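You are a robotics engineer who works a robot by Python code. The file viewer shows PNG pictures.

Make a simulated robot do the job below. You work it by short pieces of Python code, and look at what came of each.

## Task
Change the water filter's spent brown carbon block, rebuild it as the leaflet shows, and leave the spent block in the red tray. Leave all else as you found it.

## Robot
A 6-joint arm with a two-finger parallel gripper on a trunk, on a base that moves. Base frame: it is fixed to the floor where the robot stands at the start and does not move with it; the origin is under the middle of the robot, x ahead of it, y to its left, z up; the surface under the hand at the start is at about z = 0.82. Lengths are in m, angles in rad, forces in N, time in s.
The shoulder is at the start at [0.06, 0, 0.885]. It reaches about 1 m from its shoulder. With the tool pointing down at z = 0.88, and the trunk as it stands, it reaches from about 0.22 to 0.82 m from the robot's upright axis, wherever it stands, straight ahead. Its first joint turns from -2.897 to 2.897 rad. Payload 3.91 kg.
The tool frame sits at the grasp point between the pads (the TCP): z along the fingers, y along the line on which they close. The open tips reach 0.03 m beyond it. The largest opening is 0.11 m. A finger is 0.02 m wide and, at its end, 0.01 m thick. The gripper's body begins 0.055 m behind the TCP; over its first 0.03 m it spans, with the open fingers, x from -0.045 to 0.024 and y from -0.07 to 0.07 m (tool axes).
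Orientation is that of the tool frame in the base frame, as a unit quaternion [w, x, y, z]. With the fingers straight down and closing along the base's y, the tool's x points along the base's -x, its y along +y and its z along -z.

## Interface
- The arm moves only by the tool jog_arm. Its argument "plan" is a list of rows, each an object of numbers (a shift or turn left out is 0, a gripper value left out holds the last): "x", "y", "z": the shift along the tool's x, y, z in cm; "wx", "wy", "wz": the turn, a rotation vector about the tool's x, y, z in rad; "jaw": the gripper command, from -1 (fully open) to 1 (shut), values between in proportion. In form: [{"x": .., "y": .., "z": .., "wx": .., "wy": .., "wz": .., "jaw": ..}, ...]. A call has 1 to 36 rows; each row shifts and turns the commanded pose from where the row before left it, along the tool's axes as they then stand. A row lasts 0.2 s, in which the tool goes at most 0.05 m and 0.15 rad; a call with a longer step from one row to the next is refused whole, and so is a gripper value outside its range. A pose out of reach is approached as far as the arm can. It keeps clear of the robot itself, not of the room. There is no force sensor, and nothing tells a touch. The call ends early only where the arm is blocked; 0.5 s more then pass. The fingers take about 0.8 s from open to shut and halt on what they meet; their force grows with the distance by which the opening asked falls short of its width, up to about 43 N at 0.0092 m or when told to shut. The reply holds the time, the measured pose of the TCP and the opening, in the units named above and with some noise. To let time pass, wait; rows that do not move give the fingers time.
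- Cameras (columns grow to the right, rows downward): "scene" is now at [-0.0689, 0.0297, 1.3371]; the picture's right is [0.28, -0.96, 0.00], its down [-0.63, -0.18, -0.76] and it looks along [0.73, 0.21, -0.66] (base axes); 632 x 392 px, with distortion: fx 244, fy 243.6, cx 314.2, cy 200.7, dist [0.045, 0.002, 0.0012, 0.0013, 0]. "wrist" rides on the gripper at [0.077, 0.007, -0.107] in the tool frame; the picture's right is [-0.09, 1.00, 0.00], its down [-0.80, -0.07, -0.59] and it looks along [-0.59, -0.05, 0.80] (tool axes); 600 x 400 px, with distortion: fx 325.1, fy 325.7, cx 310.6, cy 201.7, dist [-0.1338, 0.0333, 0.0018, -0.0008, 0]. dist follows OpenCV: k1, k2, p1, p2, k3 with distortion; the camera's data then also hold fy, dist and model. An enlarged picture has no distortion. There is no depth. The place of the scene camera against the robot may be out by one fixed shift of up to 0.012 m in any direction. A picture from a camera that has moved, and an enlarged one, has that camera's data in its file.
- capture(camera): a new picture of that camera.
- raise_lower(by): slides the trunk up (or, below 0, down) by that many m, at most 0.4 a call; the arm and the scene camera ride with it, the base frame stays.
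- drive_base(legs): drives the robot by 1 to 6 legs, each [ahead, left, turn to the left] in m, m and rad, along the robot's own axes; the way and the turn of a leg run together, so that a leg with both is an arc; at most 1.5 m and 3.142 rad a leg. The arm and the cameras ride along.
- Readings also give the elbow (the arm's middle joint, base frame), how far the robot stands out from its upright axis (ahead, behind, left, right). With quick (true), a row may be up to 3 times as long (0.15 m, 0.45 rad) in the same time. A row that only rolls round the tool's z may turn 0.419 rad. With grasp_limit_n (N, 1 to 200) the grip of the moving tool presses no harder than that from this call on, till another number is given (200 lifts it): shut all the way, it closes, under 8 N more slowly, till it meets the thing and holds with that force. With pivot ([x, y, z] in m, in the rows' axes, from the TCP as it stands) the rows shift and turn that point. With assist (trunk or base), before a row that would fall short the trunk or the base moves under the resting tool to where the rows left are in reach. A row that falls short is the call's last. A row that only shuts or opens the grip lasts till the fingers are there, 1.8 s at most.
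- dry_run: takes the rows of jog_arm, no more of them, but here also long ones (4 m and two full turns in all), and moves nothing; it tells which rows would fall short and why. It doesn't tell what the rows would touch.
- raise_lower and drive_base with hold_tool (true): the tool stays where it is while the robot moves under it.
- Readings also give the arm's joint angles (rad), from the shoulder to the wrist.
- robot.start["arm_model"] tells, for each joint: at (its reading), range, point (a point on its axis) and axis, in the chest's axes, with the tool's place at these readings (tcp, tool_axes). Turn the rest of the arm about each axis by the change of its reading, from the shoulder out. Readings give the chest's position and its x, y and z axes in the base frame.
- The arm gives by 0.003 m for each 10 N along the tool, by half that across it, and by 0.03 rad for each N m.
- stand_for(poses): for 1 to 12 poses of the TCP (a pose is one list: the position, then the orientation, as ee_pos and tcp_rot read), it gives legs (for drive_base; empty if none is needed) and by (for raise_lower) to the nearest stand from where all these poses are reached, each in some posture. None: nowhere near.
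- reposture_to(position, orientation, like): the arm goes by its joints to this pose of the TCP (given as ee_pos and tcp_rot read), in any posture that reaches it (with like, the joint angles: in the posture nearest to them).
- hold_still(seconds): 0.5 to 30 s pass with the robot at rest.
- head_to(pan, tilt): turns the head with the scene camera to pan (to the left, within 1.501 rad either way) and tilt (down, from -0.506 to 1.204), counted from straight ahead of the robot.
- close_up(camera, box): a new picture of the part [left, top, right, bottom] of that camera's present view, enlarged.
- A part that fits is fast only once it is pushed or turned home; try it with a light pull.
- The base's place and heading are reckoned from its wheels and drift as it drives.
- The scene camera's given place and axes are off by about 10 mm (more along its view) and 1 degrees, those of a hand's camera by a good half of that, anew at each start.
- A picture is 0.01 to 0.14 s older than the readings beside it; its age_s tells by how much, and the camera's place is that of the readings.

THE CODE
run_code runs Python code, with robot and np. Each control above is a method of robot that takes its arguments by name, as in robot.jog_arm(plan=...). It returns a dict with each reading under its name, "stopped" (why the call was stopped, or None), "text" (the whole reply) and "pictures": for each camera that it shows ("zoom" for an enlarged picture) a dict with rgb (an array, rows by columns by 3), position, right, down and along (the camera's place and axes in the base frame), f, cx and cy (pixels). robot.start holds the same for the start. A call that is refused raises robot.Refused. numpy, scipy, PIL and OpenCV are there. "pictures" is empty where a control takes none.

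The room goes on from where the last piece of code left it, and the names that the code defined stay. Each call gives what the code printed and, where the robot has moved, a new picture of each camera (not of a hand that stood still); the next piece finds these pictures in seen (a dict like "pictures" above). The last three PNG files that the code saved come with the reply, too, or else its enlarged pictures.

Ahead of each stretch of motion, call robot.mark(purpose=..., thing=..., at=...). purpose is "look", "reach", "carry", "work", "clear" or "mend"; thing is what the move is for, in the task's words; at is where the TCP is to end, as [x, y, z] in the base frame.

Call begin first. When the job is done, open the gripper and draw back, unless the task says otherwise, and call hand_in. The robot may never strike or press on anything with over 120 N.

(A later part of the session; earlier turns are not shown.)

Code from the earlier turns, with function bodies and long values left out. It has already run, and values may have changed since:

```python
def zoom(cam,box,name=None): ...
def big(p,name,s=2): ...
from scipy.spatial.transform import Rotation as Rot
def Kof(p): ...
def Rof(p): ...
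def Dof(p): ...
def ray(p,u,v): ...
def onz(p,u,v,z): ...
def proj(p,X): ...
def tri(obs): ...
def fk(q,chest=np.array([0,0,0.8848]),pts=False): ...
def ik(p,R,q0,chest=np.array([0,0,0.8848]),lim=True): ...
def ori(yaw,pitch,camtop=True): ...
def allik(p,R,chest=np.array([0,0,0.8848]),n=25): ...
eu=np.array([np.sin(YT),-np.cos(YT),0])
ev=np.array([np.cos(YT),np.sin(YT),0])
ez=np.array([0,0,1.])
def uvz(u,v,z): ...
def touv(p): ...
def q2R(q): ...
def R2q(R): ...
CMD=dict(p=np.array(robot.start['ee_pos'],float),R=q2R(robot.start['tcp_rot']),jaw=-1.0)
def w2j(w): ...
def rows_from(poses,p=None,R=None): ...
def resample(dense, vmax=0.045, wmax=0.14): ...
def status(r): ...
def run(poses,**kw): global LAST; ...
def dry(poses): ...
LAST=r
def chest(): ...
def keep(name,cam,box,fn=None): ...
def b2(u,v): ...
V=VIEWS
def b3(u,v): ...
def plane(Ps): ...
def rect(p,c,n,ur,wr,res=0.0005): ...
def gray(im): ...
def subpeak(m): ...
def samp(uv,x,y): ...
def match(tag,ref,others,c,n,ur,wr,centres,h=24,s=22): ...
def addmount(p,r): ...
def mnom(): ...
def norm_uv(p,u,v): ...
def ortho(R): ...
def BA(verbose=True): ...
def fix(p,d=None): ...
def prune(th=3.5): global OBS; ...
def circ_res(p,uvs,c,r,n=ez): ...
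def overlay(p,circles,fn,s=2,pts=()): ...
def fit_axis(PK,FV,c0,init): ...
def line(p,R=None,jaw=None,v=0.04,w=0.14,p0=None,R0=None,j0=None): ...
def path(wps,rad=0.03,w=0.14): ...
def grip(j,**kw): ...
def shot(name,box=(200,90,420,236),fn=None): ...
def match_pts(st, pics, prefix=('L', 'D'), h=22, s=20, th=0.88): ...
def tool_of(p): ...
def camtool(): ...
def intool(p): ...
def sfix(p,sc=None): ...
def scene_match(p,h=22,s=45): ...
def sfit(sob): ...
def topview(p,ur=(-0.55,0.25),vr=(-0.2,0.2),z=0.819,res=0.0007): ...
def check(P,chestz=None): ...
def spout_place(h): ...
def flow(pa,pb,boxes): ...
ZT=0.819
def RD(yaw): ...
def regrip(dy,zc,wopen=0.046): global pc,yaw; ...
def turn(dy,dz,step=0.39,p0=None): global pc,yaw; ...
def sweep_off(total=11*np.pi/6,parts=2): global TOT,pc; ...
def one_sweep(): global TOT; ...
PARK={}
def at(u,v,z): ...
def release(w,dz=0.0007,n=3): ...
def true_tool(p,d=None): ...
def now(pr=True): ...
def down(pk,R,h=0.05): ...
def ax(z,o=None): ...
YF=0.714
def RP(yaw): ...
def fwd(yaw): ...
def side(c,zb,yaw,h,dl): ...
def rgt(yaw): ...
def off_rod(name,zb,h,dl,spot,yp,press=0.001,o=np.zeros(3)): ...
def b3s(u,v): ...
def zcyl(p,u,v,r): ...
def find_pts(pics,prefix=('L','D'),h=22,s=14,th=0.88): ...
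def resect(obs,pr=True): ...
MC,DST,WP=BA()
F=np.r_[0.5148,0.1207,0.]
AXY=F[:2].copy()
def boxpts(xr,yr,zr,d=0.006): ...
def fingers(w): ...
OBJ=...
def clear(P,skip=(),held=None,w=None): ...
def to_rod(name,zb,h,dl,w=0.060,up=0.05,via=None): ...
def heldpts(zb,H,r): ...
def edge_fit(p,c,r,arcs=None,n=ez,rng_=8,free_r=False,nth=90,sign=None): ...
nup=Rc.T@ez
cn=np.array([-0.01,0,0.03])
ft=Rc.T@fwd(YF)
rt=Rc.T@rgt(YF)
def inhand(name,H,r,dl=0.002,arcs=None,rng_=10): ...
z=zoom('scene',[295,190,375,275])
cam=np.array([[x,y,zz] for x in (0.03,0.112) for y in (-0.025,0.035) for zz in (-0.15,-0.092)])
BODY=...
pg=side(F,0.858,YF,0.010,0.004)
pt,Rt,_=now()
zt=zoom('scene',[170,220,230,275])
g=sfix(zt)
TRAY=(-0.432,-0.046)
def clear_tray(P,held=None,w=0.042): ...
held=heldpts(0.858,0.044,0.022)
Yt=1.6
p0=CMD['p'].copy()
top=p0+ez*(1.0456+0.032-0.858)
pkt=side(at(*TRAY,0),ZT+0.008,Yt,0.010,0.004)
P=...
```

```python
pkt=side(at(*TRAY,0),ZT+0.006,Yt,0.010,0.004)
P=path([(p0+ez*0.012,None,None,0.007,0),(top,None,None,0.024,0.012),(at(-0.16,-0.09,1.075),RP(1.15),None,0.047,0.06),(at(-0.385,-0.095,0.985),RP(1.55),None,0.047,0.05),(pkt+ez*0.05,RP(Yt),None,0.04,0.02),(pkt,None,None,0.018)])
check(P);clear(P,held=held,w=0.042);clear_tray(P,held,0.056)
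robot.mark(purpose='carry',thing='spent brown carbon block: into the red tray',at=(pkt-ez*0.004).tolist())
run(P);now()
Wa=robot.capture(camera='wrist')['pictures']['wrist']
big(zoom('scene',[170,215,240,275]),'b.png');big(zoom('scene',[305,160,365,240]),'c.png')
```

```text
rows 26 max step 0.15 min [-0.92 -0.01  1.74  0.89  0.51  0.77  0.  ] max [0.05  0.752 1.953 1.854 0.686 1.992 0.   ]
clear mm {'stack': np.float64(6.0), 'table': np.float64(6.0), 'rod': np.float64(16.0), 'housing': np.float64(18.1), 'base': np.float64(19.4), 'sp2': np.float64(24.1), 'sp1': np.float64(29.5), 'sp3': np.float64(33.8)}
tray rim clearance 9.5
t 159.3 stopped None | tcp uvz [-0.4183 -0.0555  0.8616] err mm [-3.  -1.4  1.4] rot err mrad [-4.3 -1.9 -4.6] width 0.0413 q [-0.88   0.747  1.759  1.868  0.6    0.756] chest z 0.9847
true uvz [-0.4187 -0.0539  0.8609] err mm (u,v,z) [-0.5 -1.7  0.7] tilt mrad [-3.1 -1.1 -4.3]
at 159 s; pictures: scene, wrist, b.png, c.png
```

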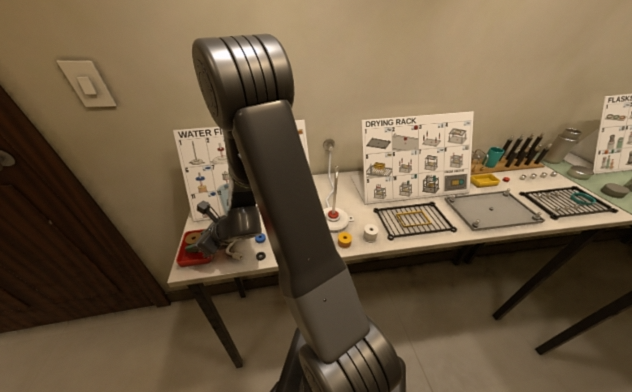

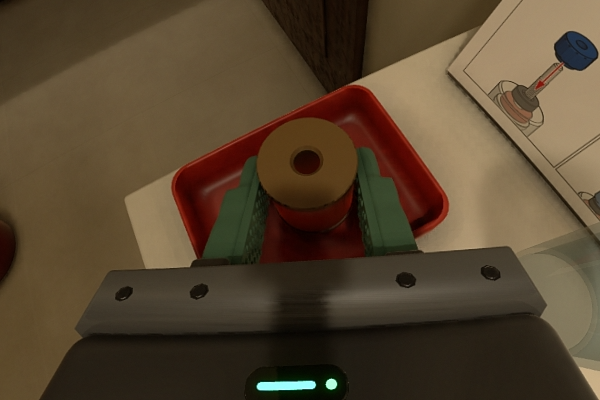

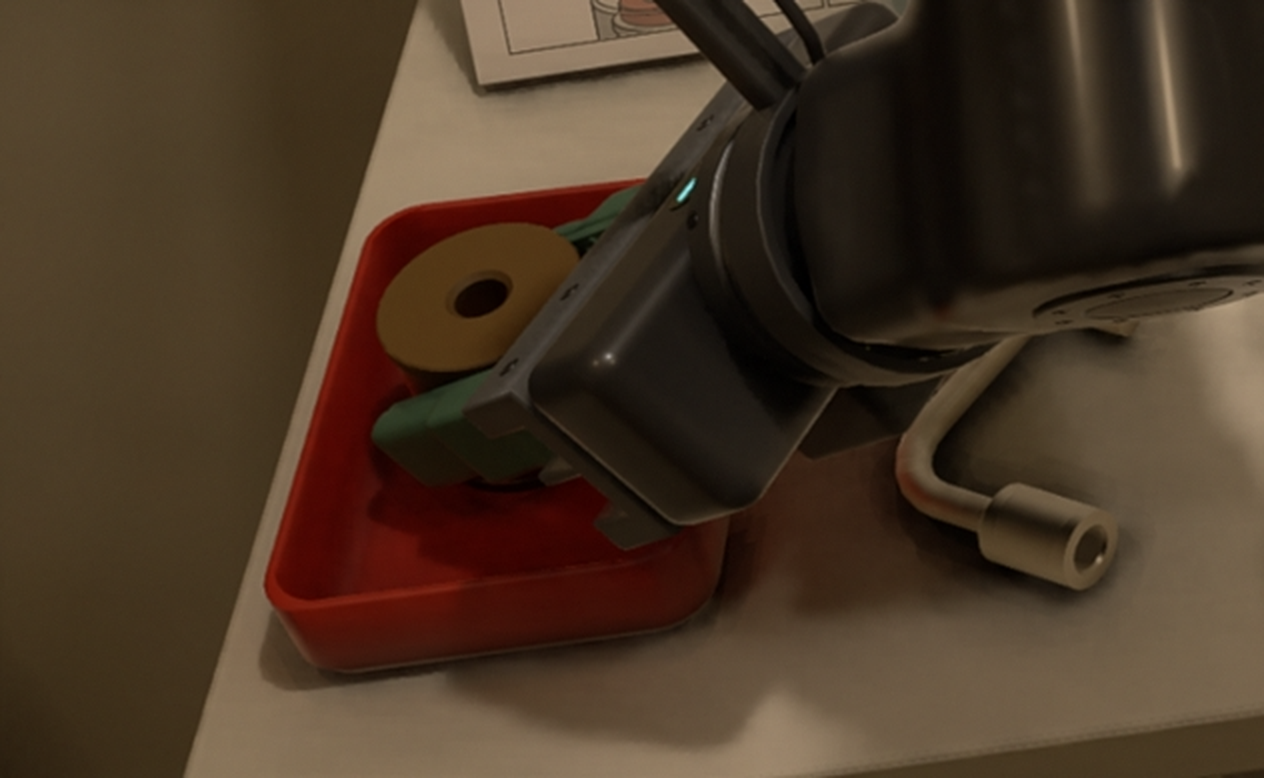

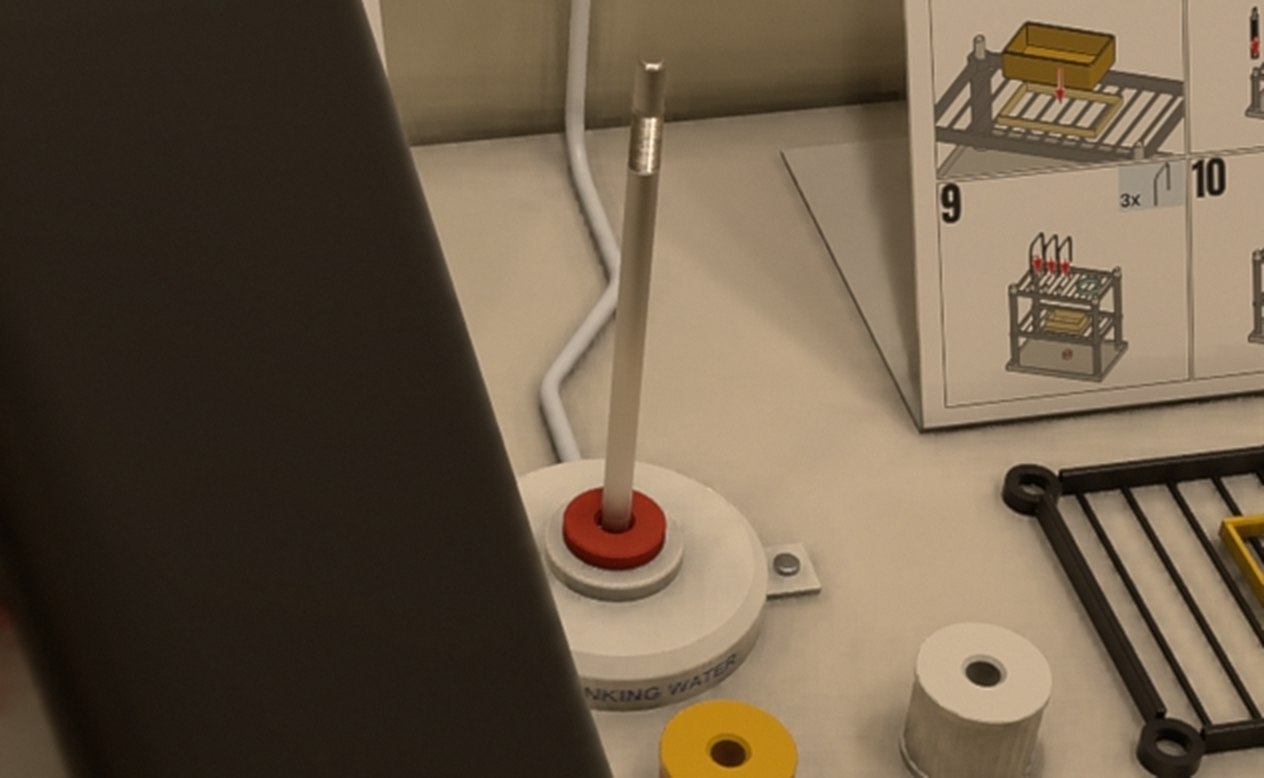

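```python
run(line(pkt-ez*0.0055,v=0.003));now()
Wb=robot.capture(camera='wrist')['pictures']['wrist']
bx=[(490,75,545,135),(550,25,595,70),(115,175,160,230),(400,190,455,245)]
print(flow(Wa,Wb,bx))
qa=fix(Wa);X=[onz(qa,517,105,0.85),onz(qa,137,200,0.819),onz(qa,440,215,0.842)]
print('expected for 5.5 mm',[(proj(qa,x+ez*0.0055)-proj(qa,x)).round(2) for x in X])
```

```text
t 159.9 stopped None | tcp uvz [-0.418  -0.0543  0.86  ] err mm [-1.8 -1.1  5.3] rot err mrad [ 3.3 -0.5 -3.9] width 0.0413 q [-0.874  0.756  1.759  1.878  0.611  0.742] chest z 0.985
true uvz [-0.4173 -0.0536  0.8597] err mm (u,v,z) [ 0.9 -1.4  5. ] tilt mrad [ 3.2 -1.9 -3.6]
[(-0.14, -1.05, 0.997), (-0.1, -1.8, 0.998), (-1.95, -0.49, 0.998), (-0.47, -1.03, 0.998)]
expected for 5.5 mm [array([[ 5.06, -6.14]]), array([[-5.  , -2.94]]), array([[ 3.44, -3.31]])]
at 160 s; pictures: scene, wrist
```

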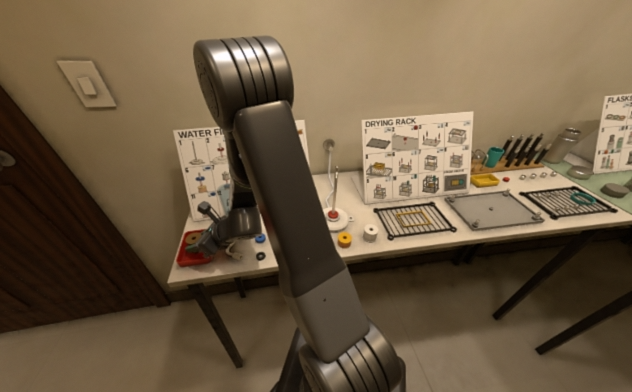

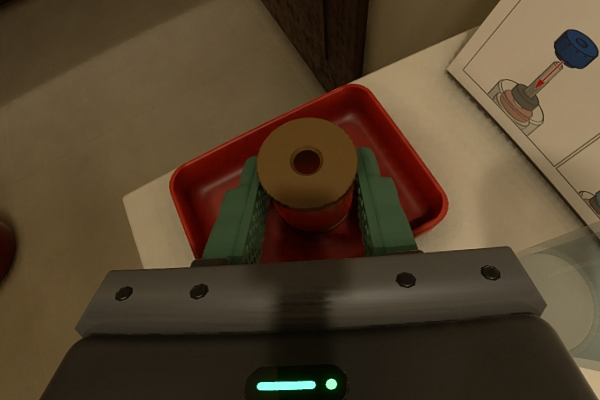

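```python
robot.mark(purpose='clear',thing='spent brown carbon block',at=(pkt+ez*0.06).tolist())
release(0.056,dz=0.004)
shot('wya',(200,75,460,260),'a.png')
OBJ['brown']=(TRAY[0],TRAY[1],0.022,0.869)
Yg=1.1;G=WP['gh'].copy()
pg=side(G,ZT,Yg,0.010,0.004)
robot.mark(purpose='reach',thing='new black and green carbon block',at=pg.tolist())
P=path([(CMD['p']+ez*0.07-fwd(Yt)*0.005-ev*0.005,None,None,0.03,0.025),(at(-0.31,-0.125,0.945),RP(1.4),w2j(0.062),0.047,0.05),(pg-fwd(Yg)*0.065+ez*0.045,RP(Yg),None,0.04,0.03),(pg-fwd(Yg)*0.018+ez*0.006,None,None,0.022,0.01),(pg,None,None,0.009)])
check(P);clear(P);clear_tray(P,None,0.056);print(robot.dry_run(plan=rows_from(P))['text'])
```

```text
t 160.6 stopped None | tcp uvz [-0.4176 -0.0532  0.8572] err mm [-0.6 -1.  -1.5] rot err mrad [ 0.8 -0.5 -3.9] width 0.0563 q [-0.874  0.756  1.761  1.878  0.611  0.74 ] chest z 0.9845
rows 16 max step 0.13 min [-0.9   0.37  1.75  1.64  0.54  0.55  0.  ] max [-0.21   0.725  2.091  1.968  0.718  1.052  0.   ]
clear mm {'brown': np.float64(4.0), 'green': np.float64(8.8), 'table': np.float64(10.0), 'nut': np.float64(18.3), 'housing': np.float64(18.7), 'blue2': np.float64(21.1), 'sp2': np.float64(31.2), 'red': np.float64(31.4), 'base': np.float64(31.5), 'sp1': np.float64(34.9)}
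tray rim clearance 20.7
every row is in reach
at 161 s; pictures: scene, wrist, a.png
```

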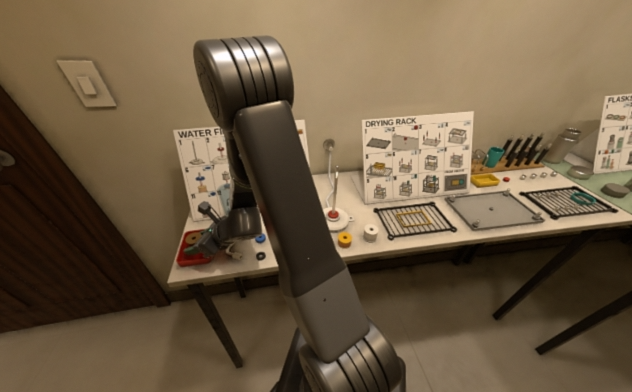

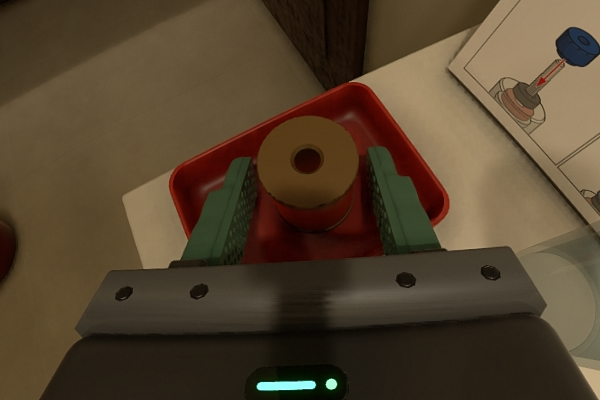

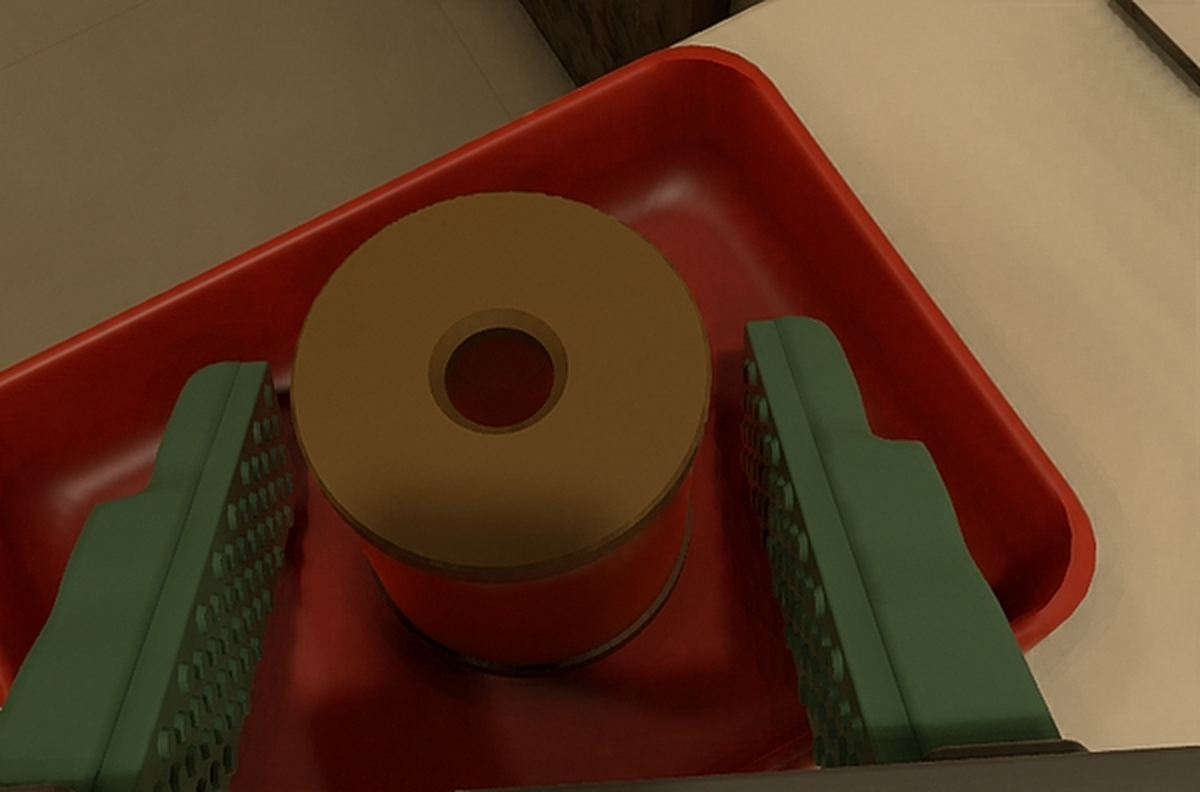

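```python
P=path([(CMD['p']+ez*0.075-fwd(Yt)*0.01,None,None,0.03,0.022),(at(-0.31,-0.125,0.945),RP(1.4),w2j(0.062),0.047,0.05),(pg-fwd(Yg)*0.065+ez*0.045,RP(Yg),None,0.04,0.03),(pg-fwd(Yg)*0.018+ez*0.006,None,None,0.022,0.01),(pg,None,None,0.009)])
clear(P)
run(P);pt,Rt,_=now();print('corner',touv(pt+Rt@np.array([-0.01,0,0.03])))
shot('wza',(225,95,405,255),'a.png')
for k in ['wxa','wza']: inhand(k,0.034,0.0215,dl=0.004,arcs=[(110,215),(325,70)],rng_=12);inhand(k,0.034,0.0073,dl=0.004,arcs=[(150,30)],rng_=5)
```

```text
clear mm {'brown': np.float64(6.0), 'green': np.float64(8.8), 'table': np.float64(10.0), 'housing': np.float64(18.1), 'nut': np.float64(18.3), 'blue2': np.float64(21.1), 'sp2': np.float64(31.3), 'red': np.float64(31.4), 'base': np.float64(31.5), 'sp1': np.float64(34.8)}
t 164.4 stopped None | tcp uvz [-0.1693 -0.01    0.8555] err mm [-1.4 -1.5  1.3] rot err mrad [-0.1  4.6  0.4] width 0.0626 q [-0.302  0.717  1.936  1.957  0.693  0.562] chest z 0.9849
true uvz [-0.1697 -0.0095  0.8561] err mm (u,v,z) [ 0.3 -1.3  1.9] tilt mrad [-2.5  5.9  2.9]
corner [-0.1814  0.0056  0.8308]
wxa fwd -2.8 right -0.1 up 34.0 r 21.94 res 0.23 54
wxa fwd -2.5 right -0.2 up 34.0 r 7.30 res 0.19 61
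wza fwd -1.7 right 0.4 up 34.0 r 21.99 res 0.10 55
wza fwd -1.4 right 0.3 up 34.0 r 7.32 res 0.05 61
at 164 s; pictures: scene, wrist, a.png
```

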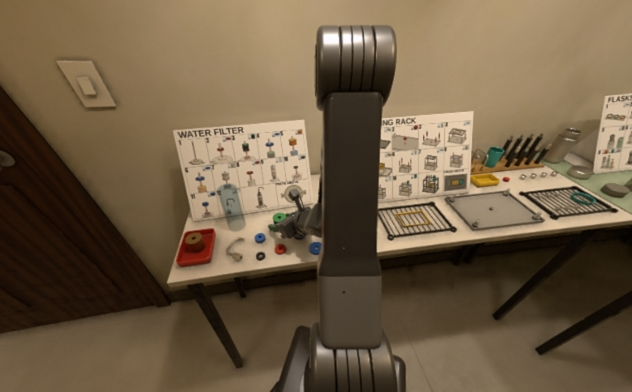

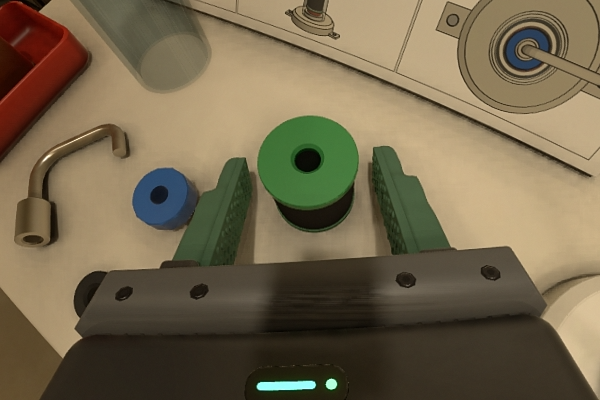

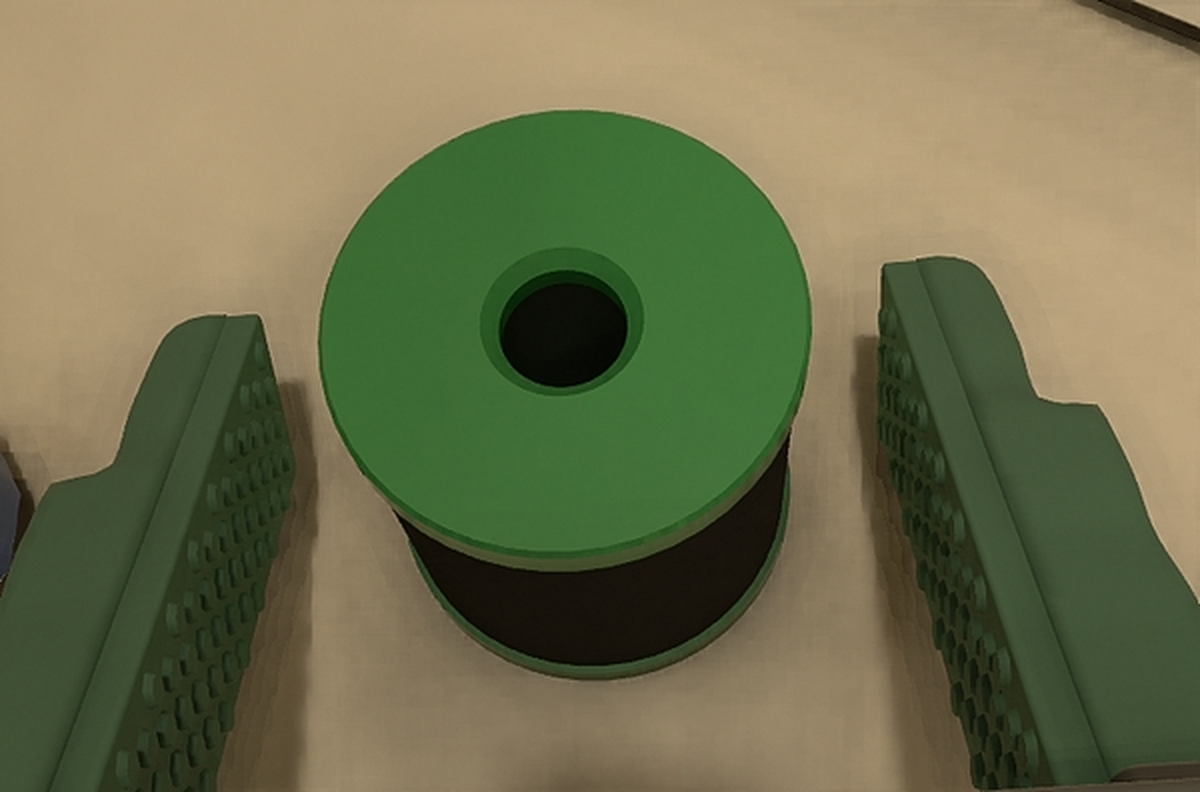

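```python
def locate(pr=True):
    pics=[zoom('wrist',b) for b in ([0,0,300,260],[300,0,600,260],[0,140,300,400],[300,140,600,400])]
    obs=find_pts(pics)
    if len(obs)<3: print('few points',len(obs));return None
    return resect(obs,pr)
grip(1.0,grasp_limit_n=20)
assert 0.039<LAST['width']<0.045
shot('x1',(225,95,405,255))
c,_=inhand('x1',0.034,0.0218,dl=0.002,arcs=[(110,215),(325,70)],rng_=12)
HB=c-0.045*nup   # bottom centre in tool axes
def over(hb,z,R,o=np.zeros(3)): return F+o+ez*z-R@hb
def to_tip(name,hb,R,zend,via=None,up=0.06,gap=0.006,o=np.zeros(3)):
    robot.mark(purpose='carry',thing=name+': thread it on the rod',at=over(hb,zend,R).tolist())
    t=over(hb,1.0455+0.035,R,o);p0=CMD['p'];mid=p0*0.7+t*0.3;mid[2]=t[2]-0.02
    Rm=Rot.from_matrix(np.array([CMD['R'],R])).mean().as_matrix()
    return path([(p0+ez*up,None,None,0.03,0.03),(mid,Rm,None,0.047,0.05),(t,R,None,0.04,0.015),(over(hb,1.0455+gap,R,o),None,None,0.012)])
def cyl(hb,H,r,n):
    a=np.cross(n,[0,1,0]);a/=np.linalg.norm(a);b=np.cross(n,a)
    return np.array([hb+r*(np.cos(t)*a+np.sin(t)*b)+z*n for t in np.linspace(0,2*np.pi,24,endpoint=False) for z in np.linspace(0,H,5)])
del OBJ['green']
P=to_tip('new carbon block',HB,RP(YF),0.858)
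check(P);clear(P,held=cyl(HB,0.045,0.022,nup),w=0.042)
```

```text
t 166.4 stopped None | tcp uvz [-0.1706 -0.0089  0.8541] err mm [-0.9  0.2 -0.1] rot err mrad [-3.9  2.3  0.3] width 0.0414 q [-0.305  0.717  1.932  1.957  0.689  0.562] chest z 0.9849
x1 fwd -1.6 right -0.0 up 34.0 r 22.06 res 0.23 55
rows 13 max step 0.30 min [-0.41  0.08  1.75  0.88  0.5   0.63  0.  ] max [-0.11   0.671  1.929  1.913  0.669  2.035  0.   ]
clear mm {'table': np.float64(7.7), 'rod': np.float64(17.9), 'blue2': np.float64(29.8), 'nut': np.float64(30.0)}
at 166 s; pictures: scene, wrist, 308_zoom.png
```

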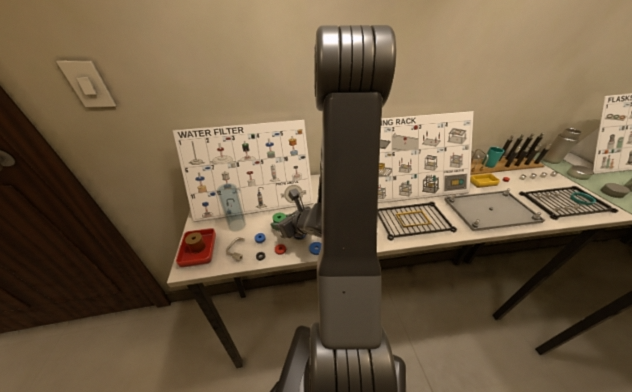

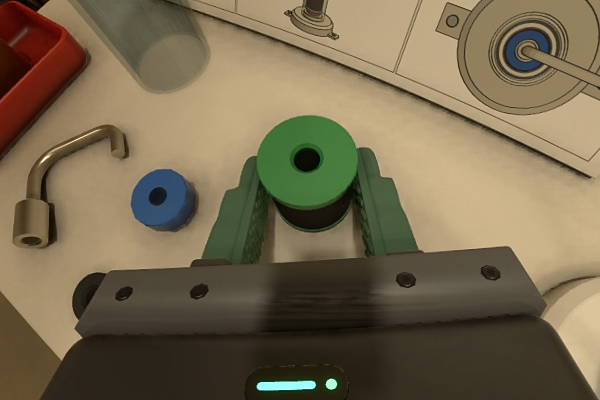

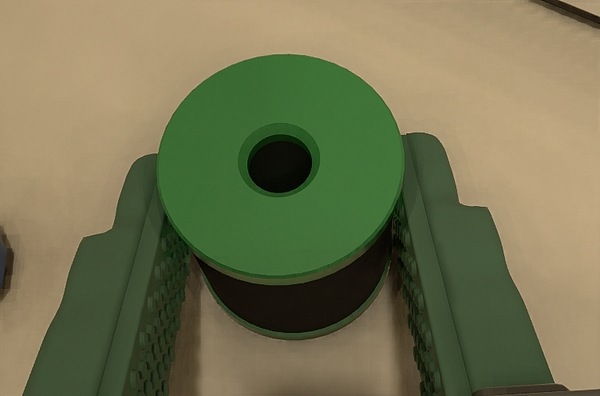

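```python
run(P);now()
def align(hb,n=None):
    r=locate()
    if r is None: return None
    pt,Rt,d=r;b=pt+Rt@hb;e=b-F
    print('hole off axis: fwd %.1f right %.1f mm, gap %.1f mm'%(e@fwd(YF)*1000,e@rgt(YF)*1000,(b[2]-1.0452)*1000),'' if n is None else 'lean mrad %s'%((Rt@n)[:2]*1000).round(1))
    return np.r_[e[:2],0],d
e,d=align(HB,nup)
shot('x2',(225,95,405,275));overlay(fix(V['x2'],d),[(np.r_[AXY,z],0.005) for z in (0.858,0.9,0.95)]+[(np.r_[AXY,0.858],0.018)],'a.png')
big(zoom('scene',[312,135,360,185]),'b.png')
```

```text
t 169.3 stopped None | tcp uvz [ 0.005  -0.0192  1.0882] err mm [-1.9 -1.4  0.5] rot err mrad [-0.1  5.3  0.6] width 0.0414 q [-0.108  0.12   1.775  0.97   0.606  1.892] chest z 0.9849
true uvz [ 0.0055 -0.0188  1.0874] err mm (u,v,z) [ 0.9 -1.9 -0.3] tilt mrad [ 0.4  2.7 -1.3]
17 d [-0.3 -0.2  0.1 -1.2 -0.1  0. ] res 0.9 true-cmd mm uvz [ 1.2 -2.3 -0.3] tilt [-0.8  2.5 -1.3]
hole off axis: fwd -2.6 right 0.5 mm, gap 6.0 mm lean mrad [2.5 0.8]
at 169 s; pictures: scene, wrist, a.png, b.png
```

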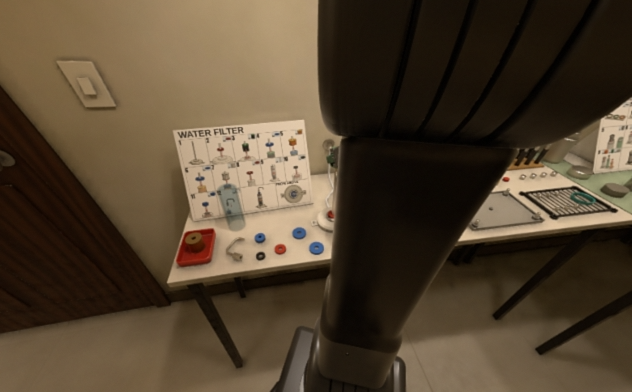

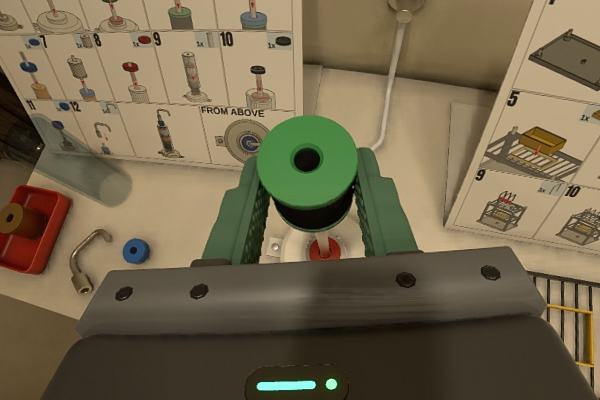

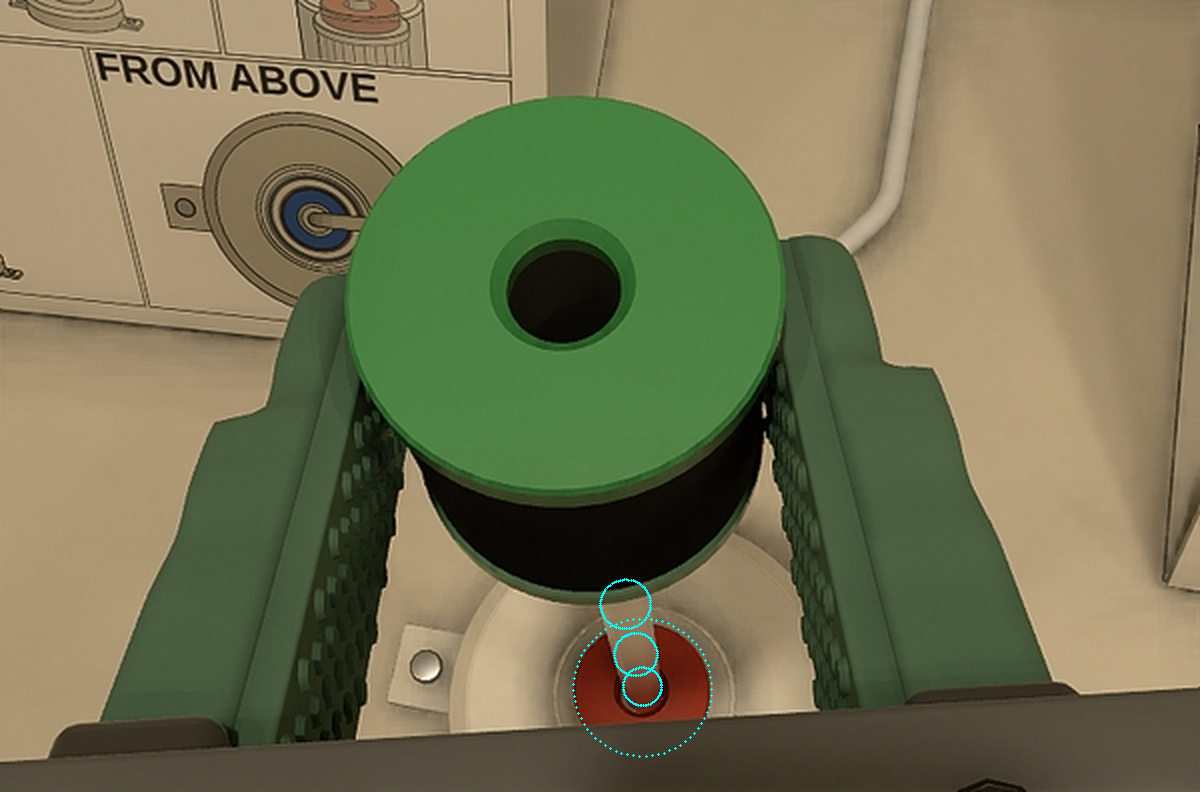

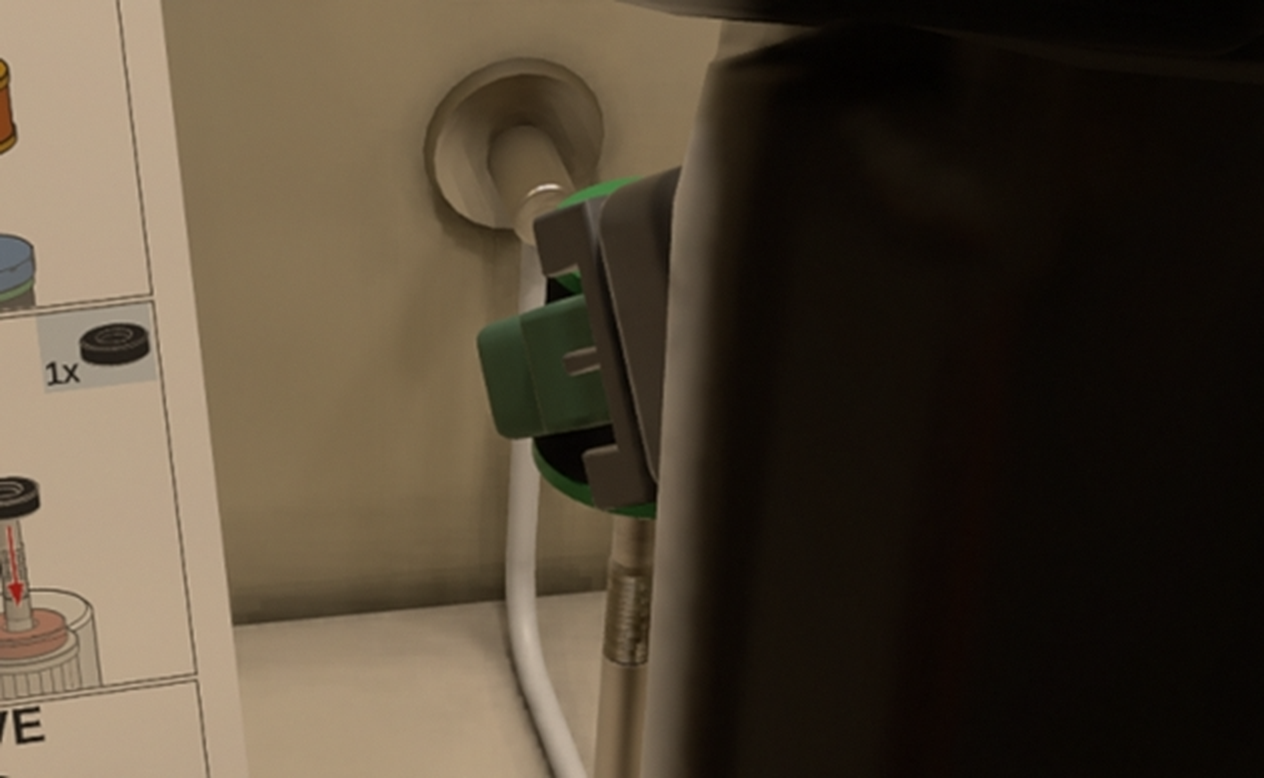

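```python
def enter(hb,R,o,depth=0.014):
    z0=(CMD['p']+R@hb)[2]
    P=[(over(hb,z0-0.001,R,o),R,None)]+line(over(hb,1.0455-depth,R,o),v=0.004,p0=over(hb,z0-0.001,R,o))
    run(P)
o=-e*0.85
enter(HB,RP(YF),o)
e2,d=align(HB,nup)
shot('x3',(225,95,405,255),'a.png');inhand('x3',0.034,0.0218,dl=0.002,arcs=[(110,215),(325,70)],rng_=12);
```

```text
t 171.0 stopped None | tcp uvz [ 0.0046 -0.0164  1.0691] err mm [-1.  -1.6  1.4] rot err mrad [-0.1  5.3  0.6] width 0.0414 q [-0.101  0.154  1.796  1.042  0.581  1.805] chest z 0.9846
16 d [-1.9 -0.4  0.8  0.1 -0.5 -0.7] res 5.1 true-cmd mm uvz [ 0.9 -2.8  1. ] tilt [-1.2  3.  -0.9]
hole off axis: fwd -0.9 right -0.3 mm, gap -12.7 mm lean mrad [3.  1.2]
x3 fwd -1.6 right -0.0 up 34.0 r 22.07 res 0.20 55
at 171 s; pictures: scene, wrist, a.png
```

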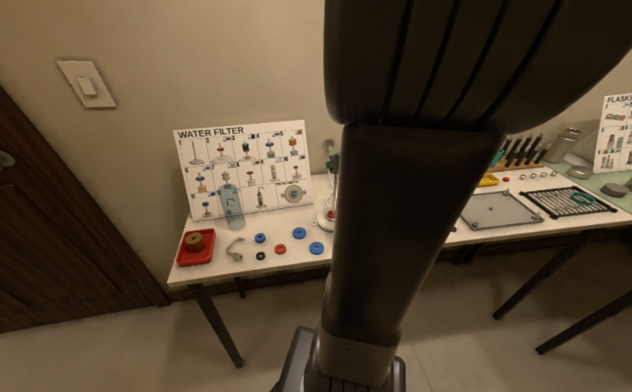

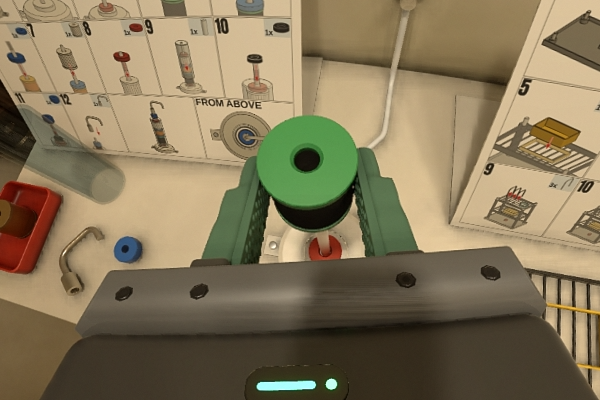

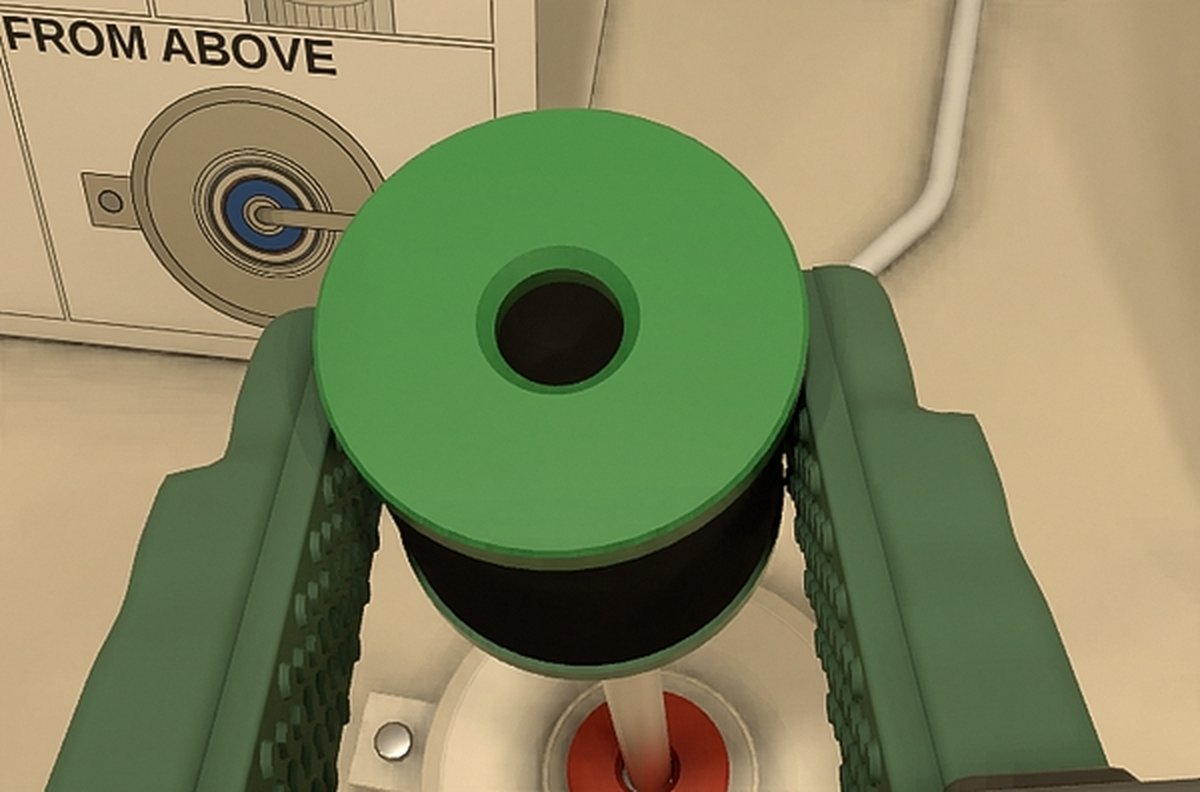

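```python
def slide(hb,R,zb,o,press=0.002,v=0.02):
    run(path([(over(hb,zb+0.009,R,o),None,None,v,0),(over(hb,zb-press,R,o),None,None,0.004)]))
ob=0.0015*fwd(YF)
slide(HB,RP(YF),0.858,ob)
pt,Rt,_=now();print('bottom at',touv(pt+Rt@HB))
shot('x4',(225,95,405,255),'a.png');inhand('x4',0.034,0.0218,dl=0.002,arcs=[(110,215),(325,70)],rng_=12);
big(zoom('scene',[312,185,360,232]),'b.png')
```

```text
t 174.1 stopped None | tcp uvz [ 0.0046 -0.0174  0.8931] err mm [-1.6 -1.2  0.9] rot err mrad [-0.1  5.3  0.6] width 0.0414 q [0.061 0.592 1.939 1.836 0.641 0.738] chest z 0.985
true uvz [ 0.0067 -0.0175  0.893 ] err mm (u,v,z) [ 2.5 -2.   0.8] tilt mrad [-1.7  3.9 -1.7]
bottom at [ 0.0021 -0.0007  0.8567]
x4 fwd -1.6 right -0.0 up 34.0 r 22.07 res 0.19 53
at 174 s; pictures: scene, wrist, a.png, b.png
```

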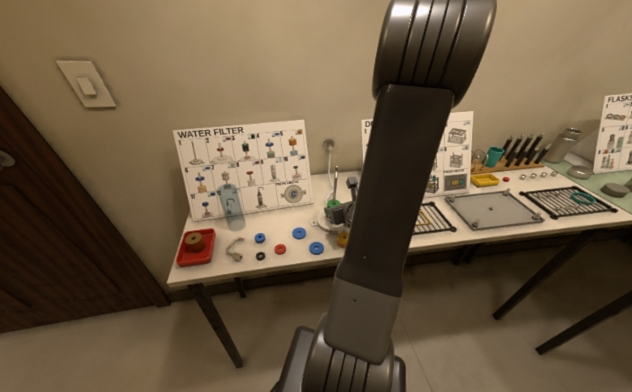

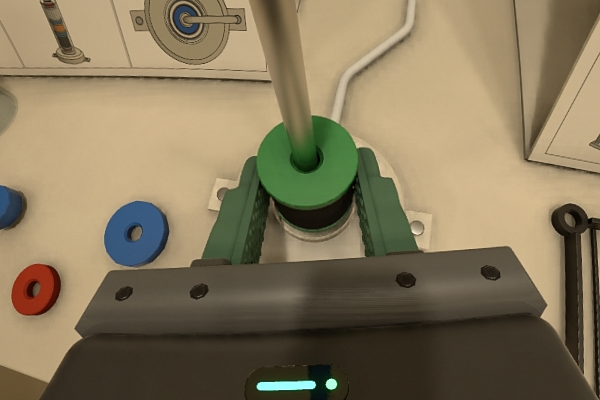

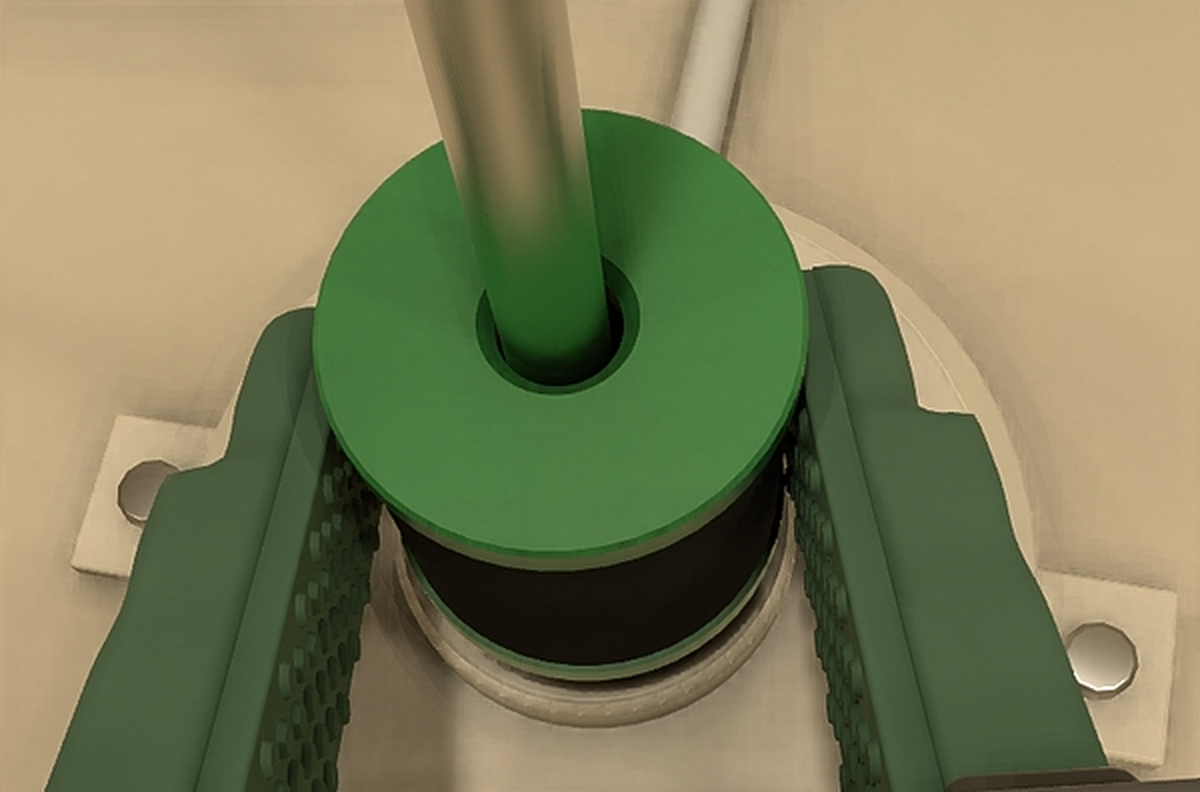

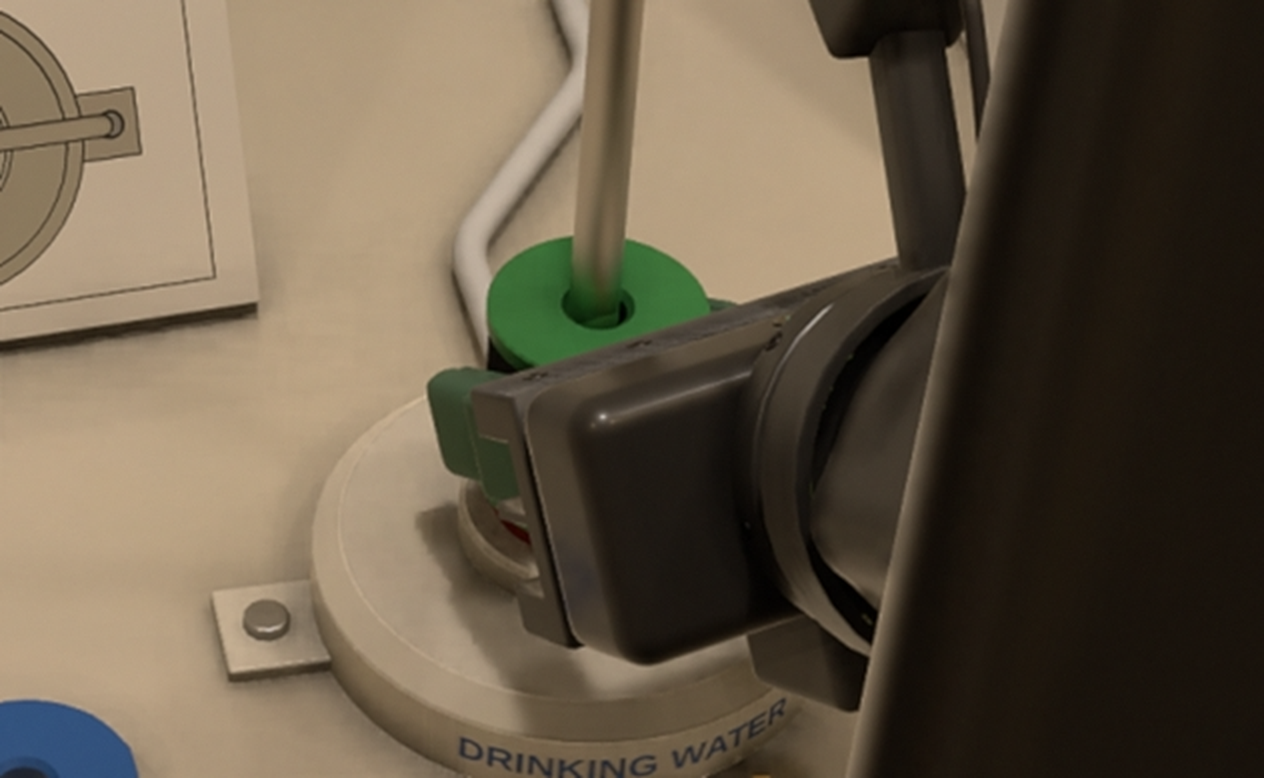

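```python
robot.mark(purpose='clear',thing='new carbon block',at=(CMD['p']-fwd(YF)*0.055+ez*0.02).tolist())
release(0.058,dz=0.0005)
shot('x5',(225,95,405,255),'a.png')
OBJ['stack']=(0,0,0.022,0.903)
def to_park(name,key,dz,w=0.058,via=None,dfw=0.0):
    pk,R,_=PARK[key];f=R[:,2].copy();f[2]=0;f/=np.linalg.norm(f);pk=pk+ez*dz+f*dfw
    robot.mark(purpose='reach',thing=name,at=pk.tolist())
    p1=CMD['p']-fwd(YF)*0.06+ez*0.02
    return path([(p1,None,w2j(w),0.025,0.02)]+([] if via is None else via)+[(pk+ez*0.055,R,None,0.04,0.025),(pk+ez*0.008,None,None,0.02,0),(pk,None,None,0.005)])
P=to_park('lower blue disc','blue1',0.0008,dfw=0.0005)
check(P);clear(P)
```

```text
t 175.3 stopped None | tcp uvz [ 0.0048 -0.0177  0.8936] err mm [-1.8 -1.5  0.9] rot err mrad [-0.1  5.3  0.6] width 0.0577 q [0.061 0.59  1.939 1.833 0.641 0.742] chest z 0.985
rows 10 max step 0.14 min [0.09 0.48 1.97 1.73 0.66 0.16 0.  ] max [0.172 0.753 2.243 2.031 0.9   0.748 0.   ]
clear mm {'table': np.float64(1.3), 'blue1': np.float64(5.5), 'stack': np.float64(7.0), 'orange': np.float64(14.4), 'rod': np.float64(24.0), 'base': np.float64(28.3)}
at 175 s; pictures: scene, wrist, a.png
```

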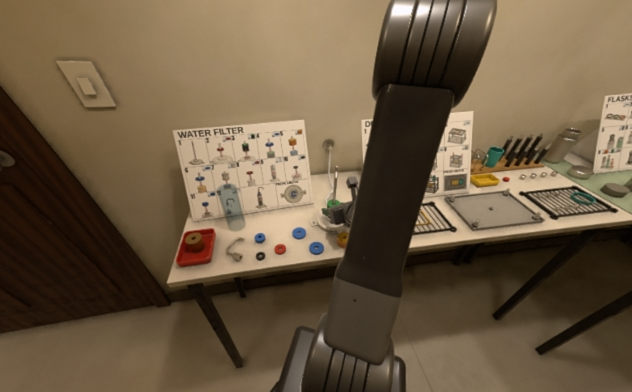

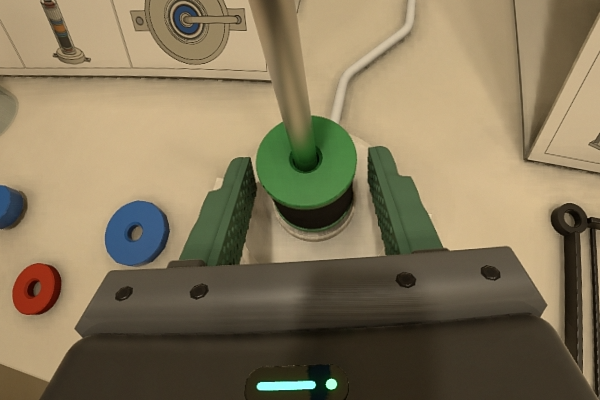

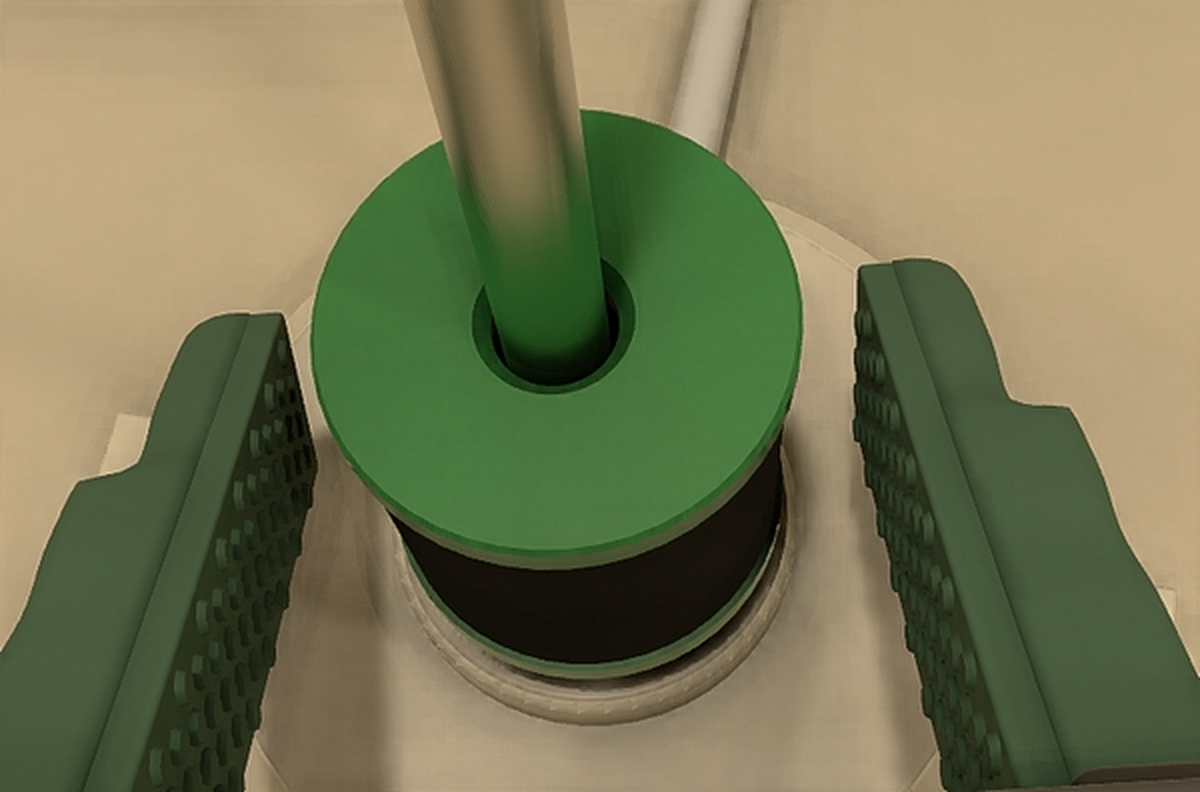

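```python
run(P);now()
shot('x6',(225,125,405,245),'a.png')
def disc(name,H=0.0068,dl=0.0015):
    c,r,e,n=edge_fit(intool(V[name]),cn-dl*ft+H*nup,0.0228,[(120,240),(300,60)],nup,14,True,nth=144)
    t=camtool()[0];c2=t+(c-t)*RREF/r
    print(name,'r %.3f -> fwd %.1f right %.1f top %.1f'%(r*1000,(c2-cn)@ft*1000,(c2-cn)@rt*1000,(c2-cn)@nup*1000),'res %.2f'%e);return c2
RREF=0.0228
for k in ['wjb','wna','wta','wwa','x6']: disc(k)
```

```text
t 177.6 stopped None | tcp uvz [-0.0681 -0.1248  0.8469] err mm [-1.4 -0.9  1.4] rot err mrad [-2.4  0.  -3.2] width 0.0577 q [0.148 0.74  2.25  2.028 0.895 0.162] chest z 0.9849
true uvz [-0.0662 -0.125   0.847 ] err mm (u,v,z) [ 2.  -1.8  1.5] tilt mrad [-4.  -0.1 -2.8]
wjb r 22.890 -> fwd -3.0 right 1.1 top 7.4 res 0.49
wna r 22.777 -> fwd -2.4 right -0.0 top 6.6 res 0.47
wta r 23.056 -> fwd -1.9 right 0.7 top 8.5 res 0.46
wwa r 22.744 -> fwd -1.5 right 0.1 top 6.4 res 0.52
x6 r 22.759 -> fwd -1.7 right -0.5 top 6.5 res 0.58
at 178 s; pictures: scene, wrist, a.png
```

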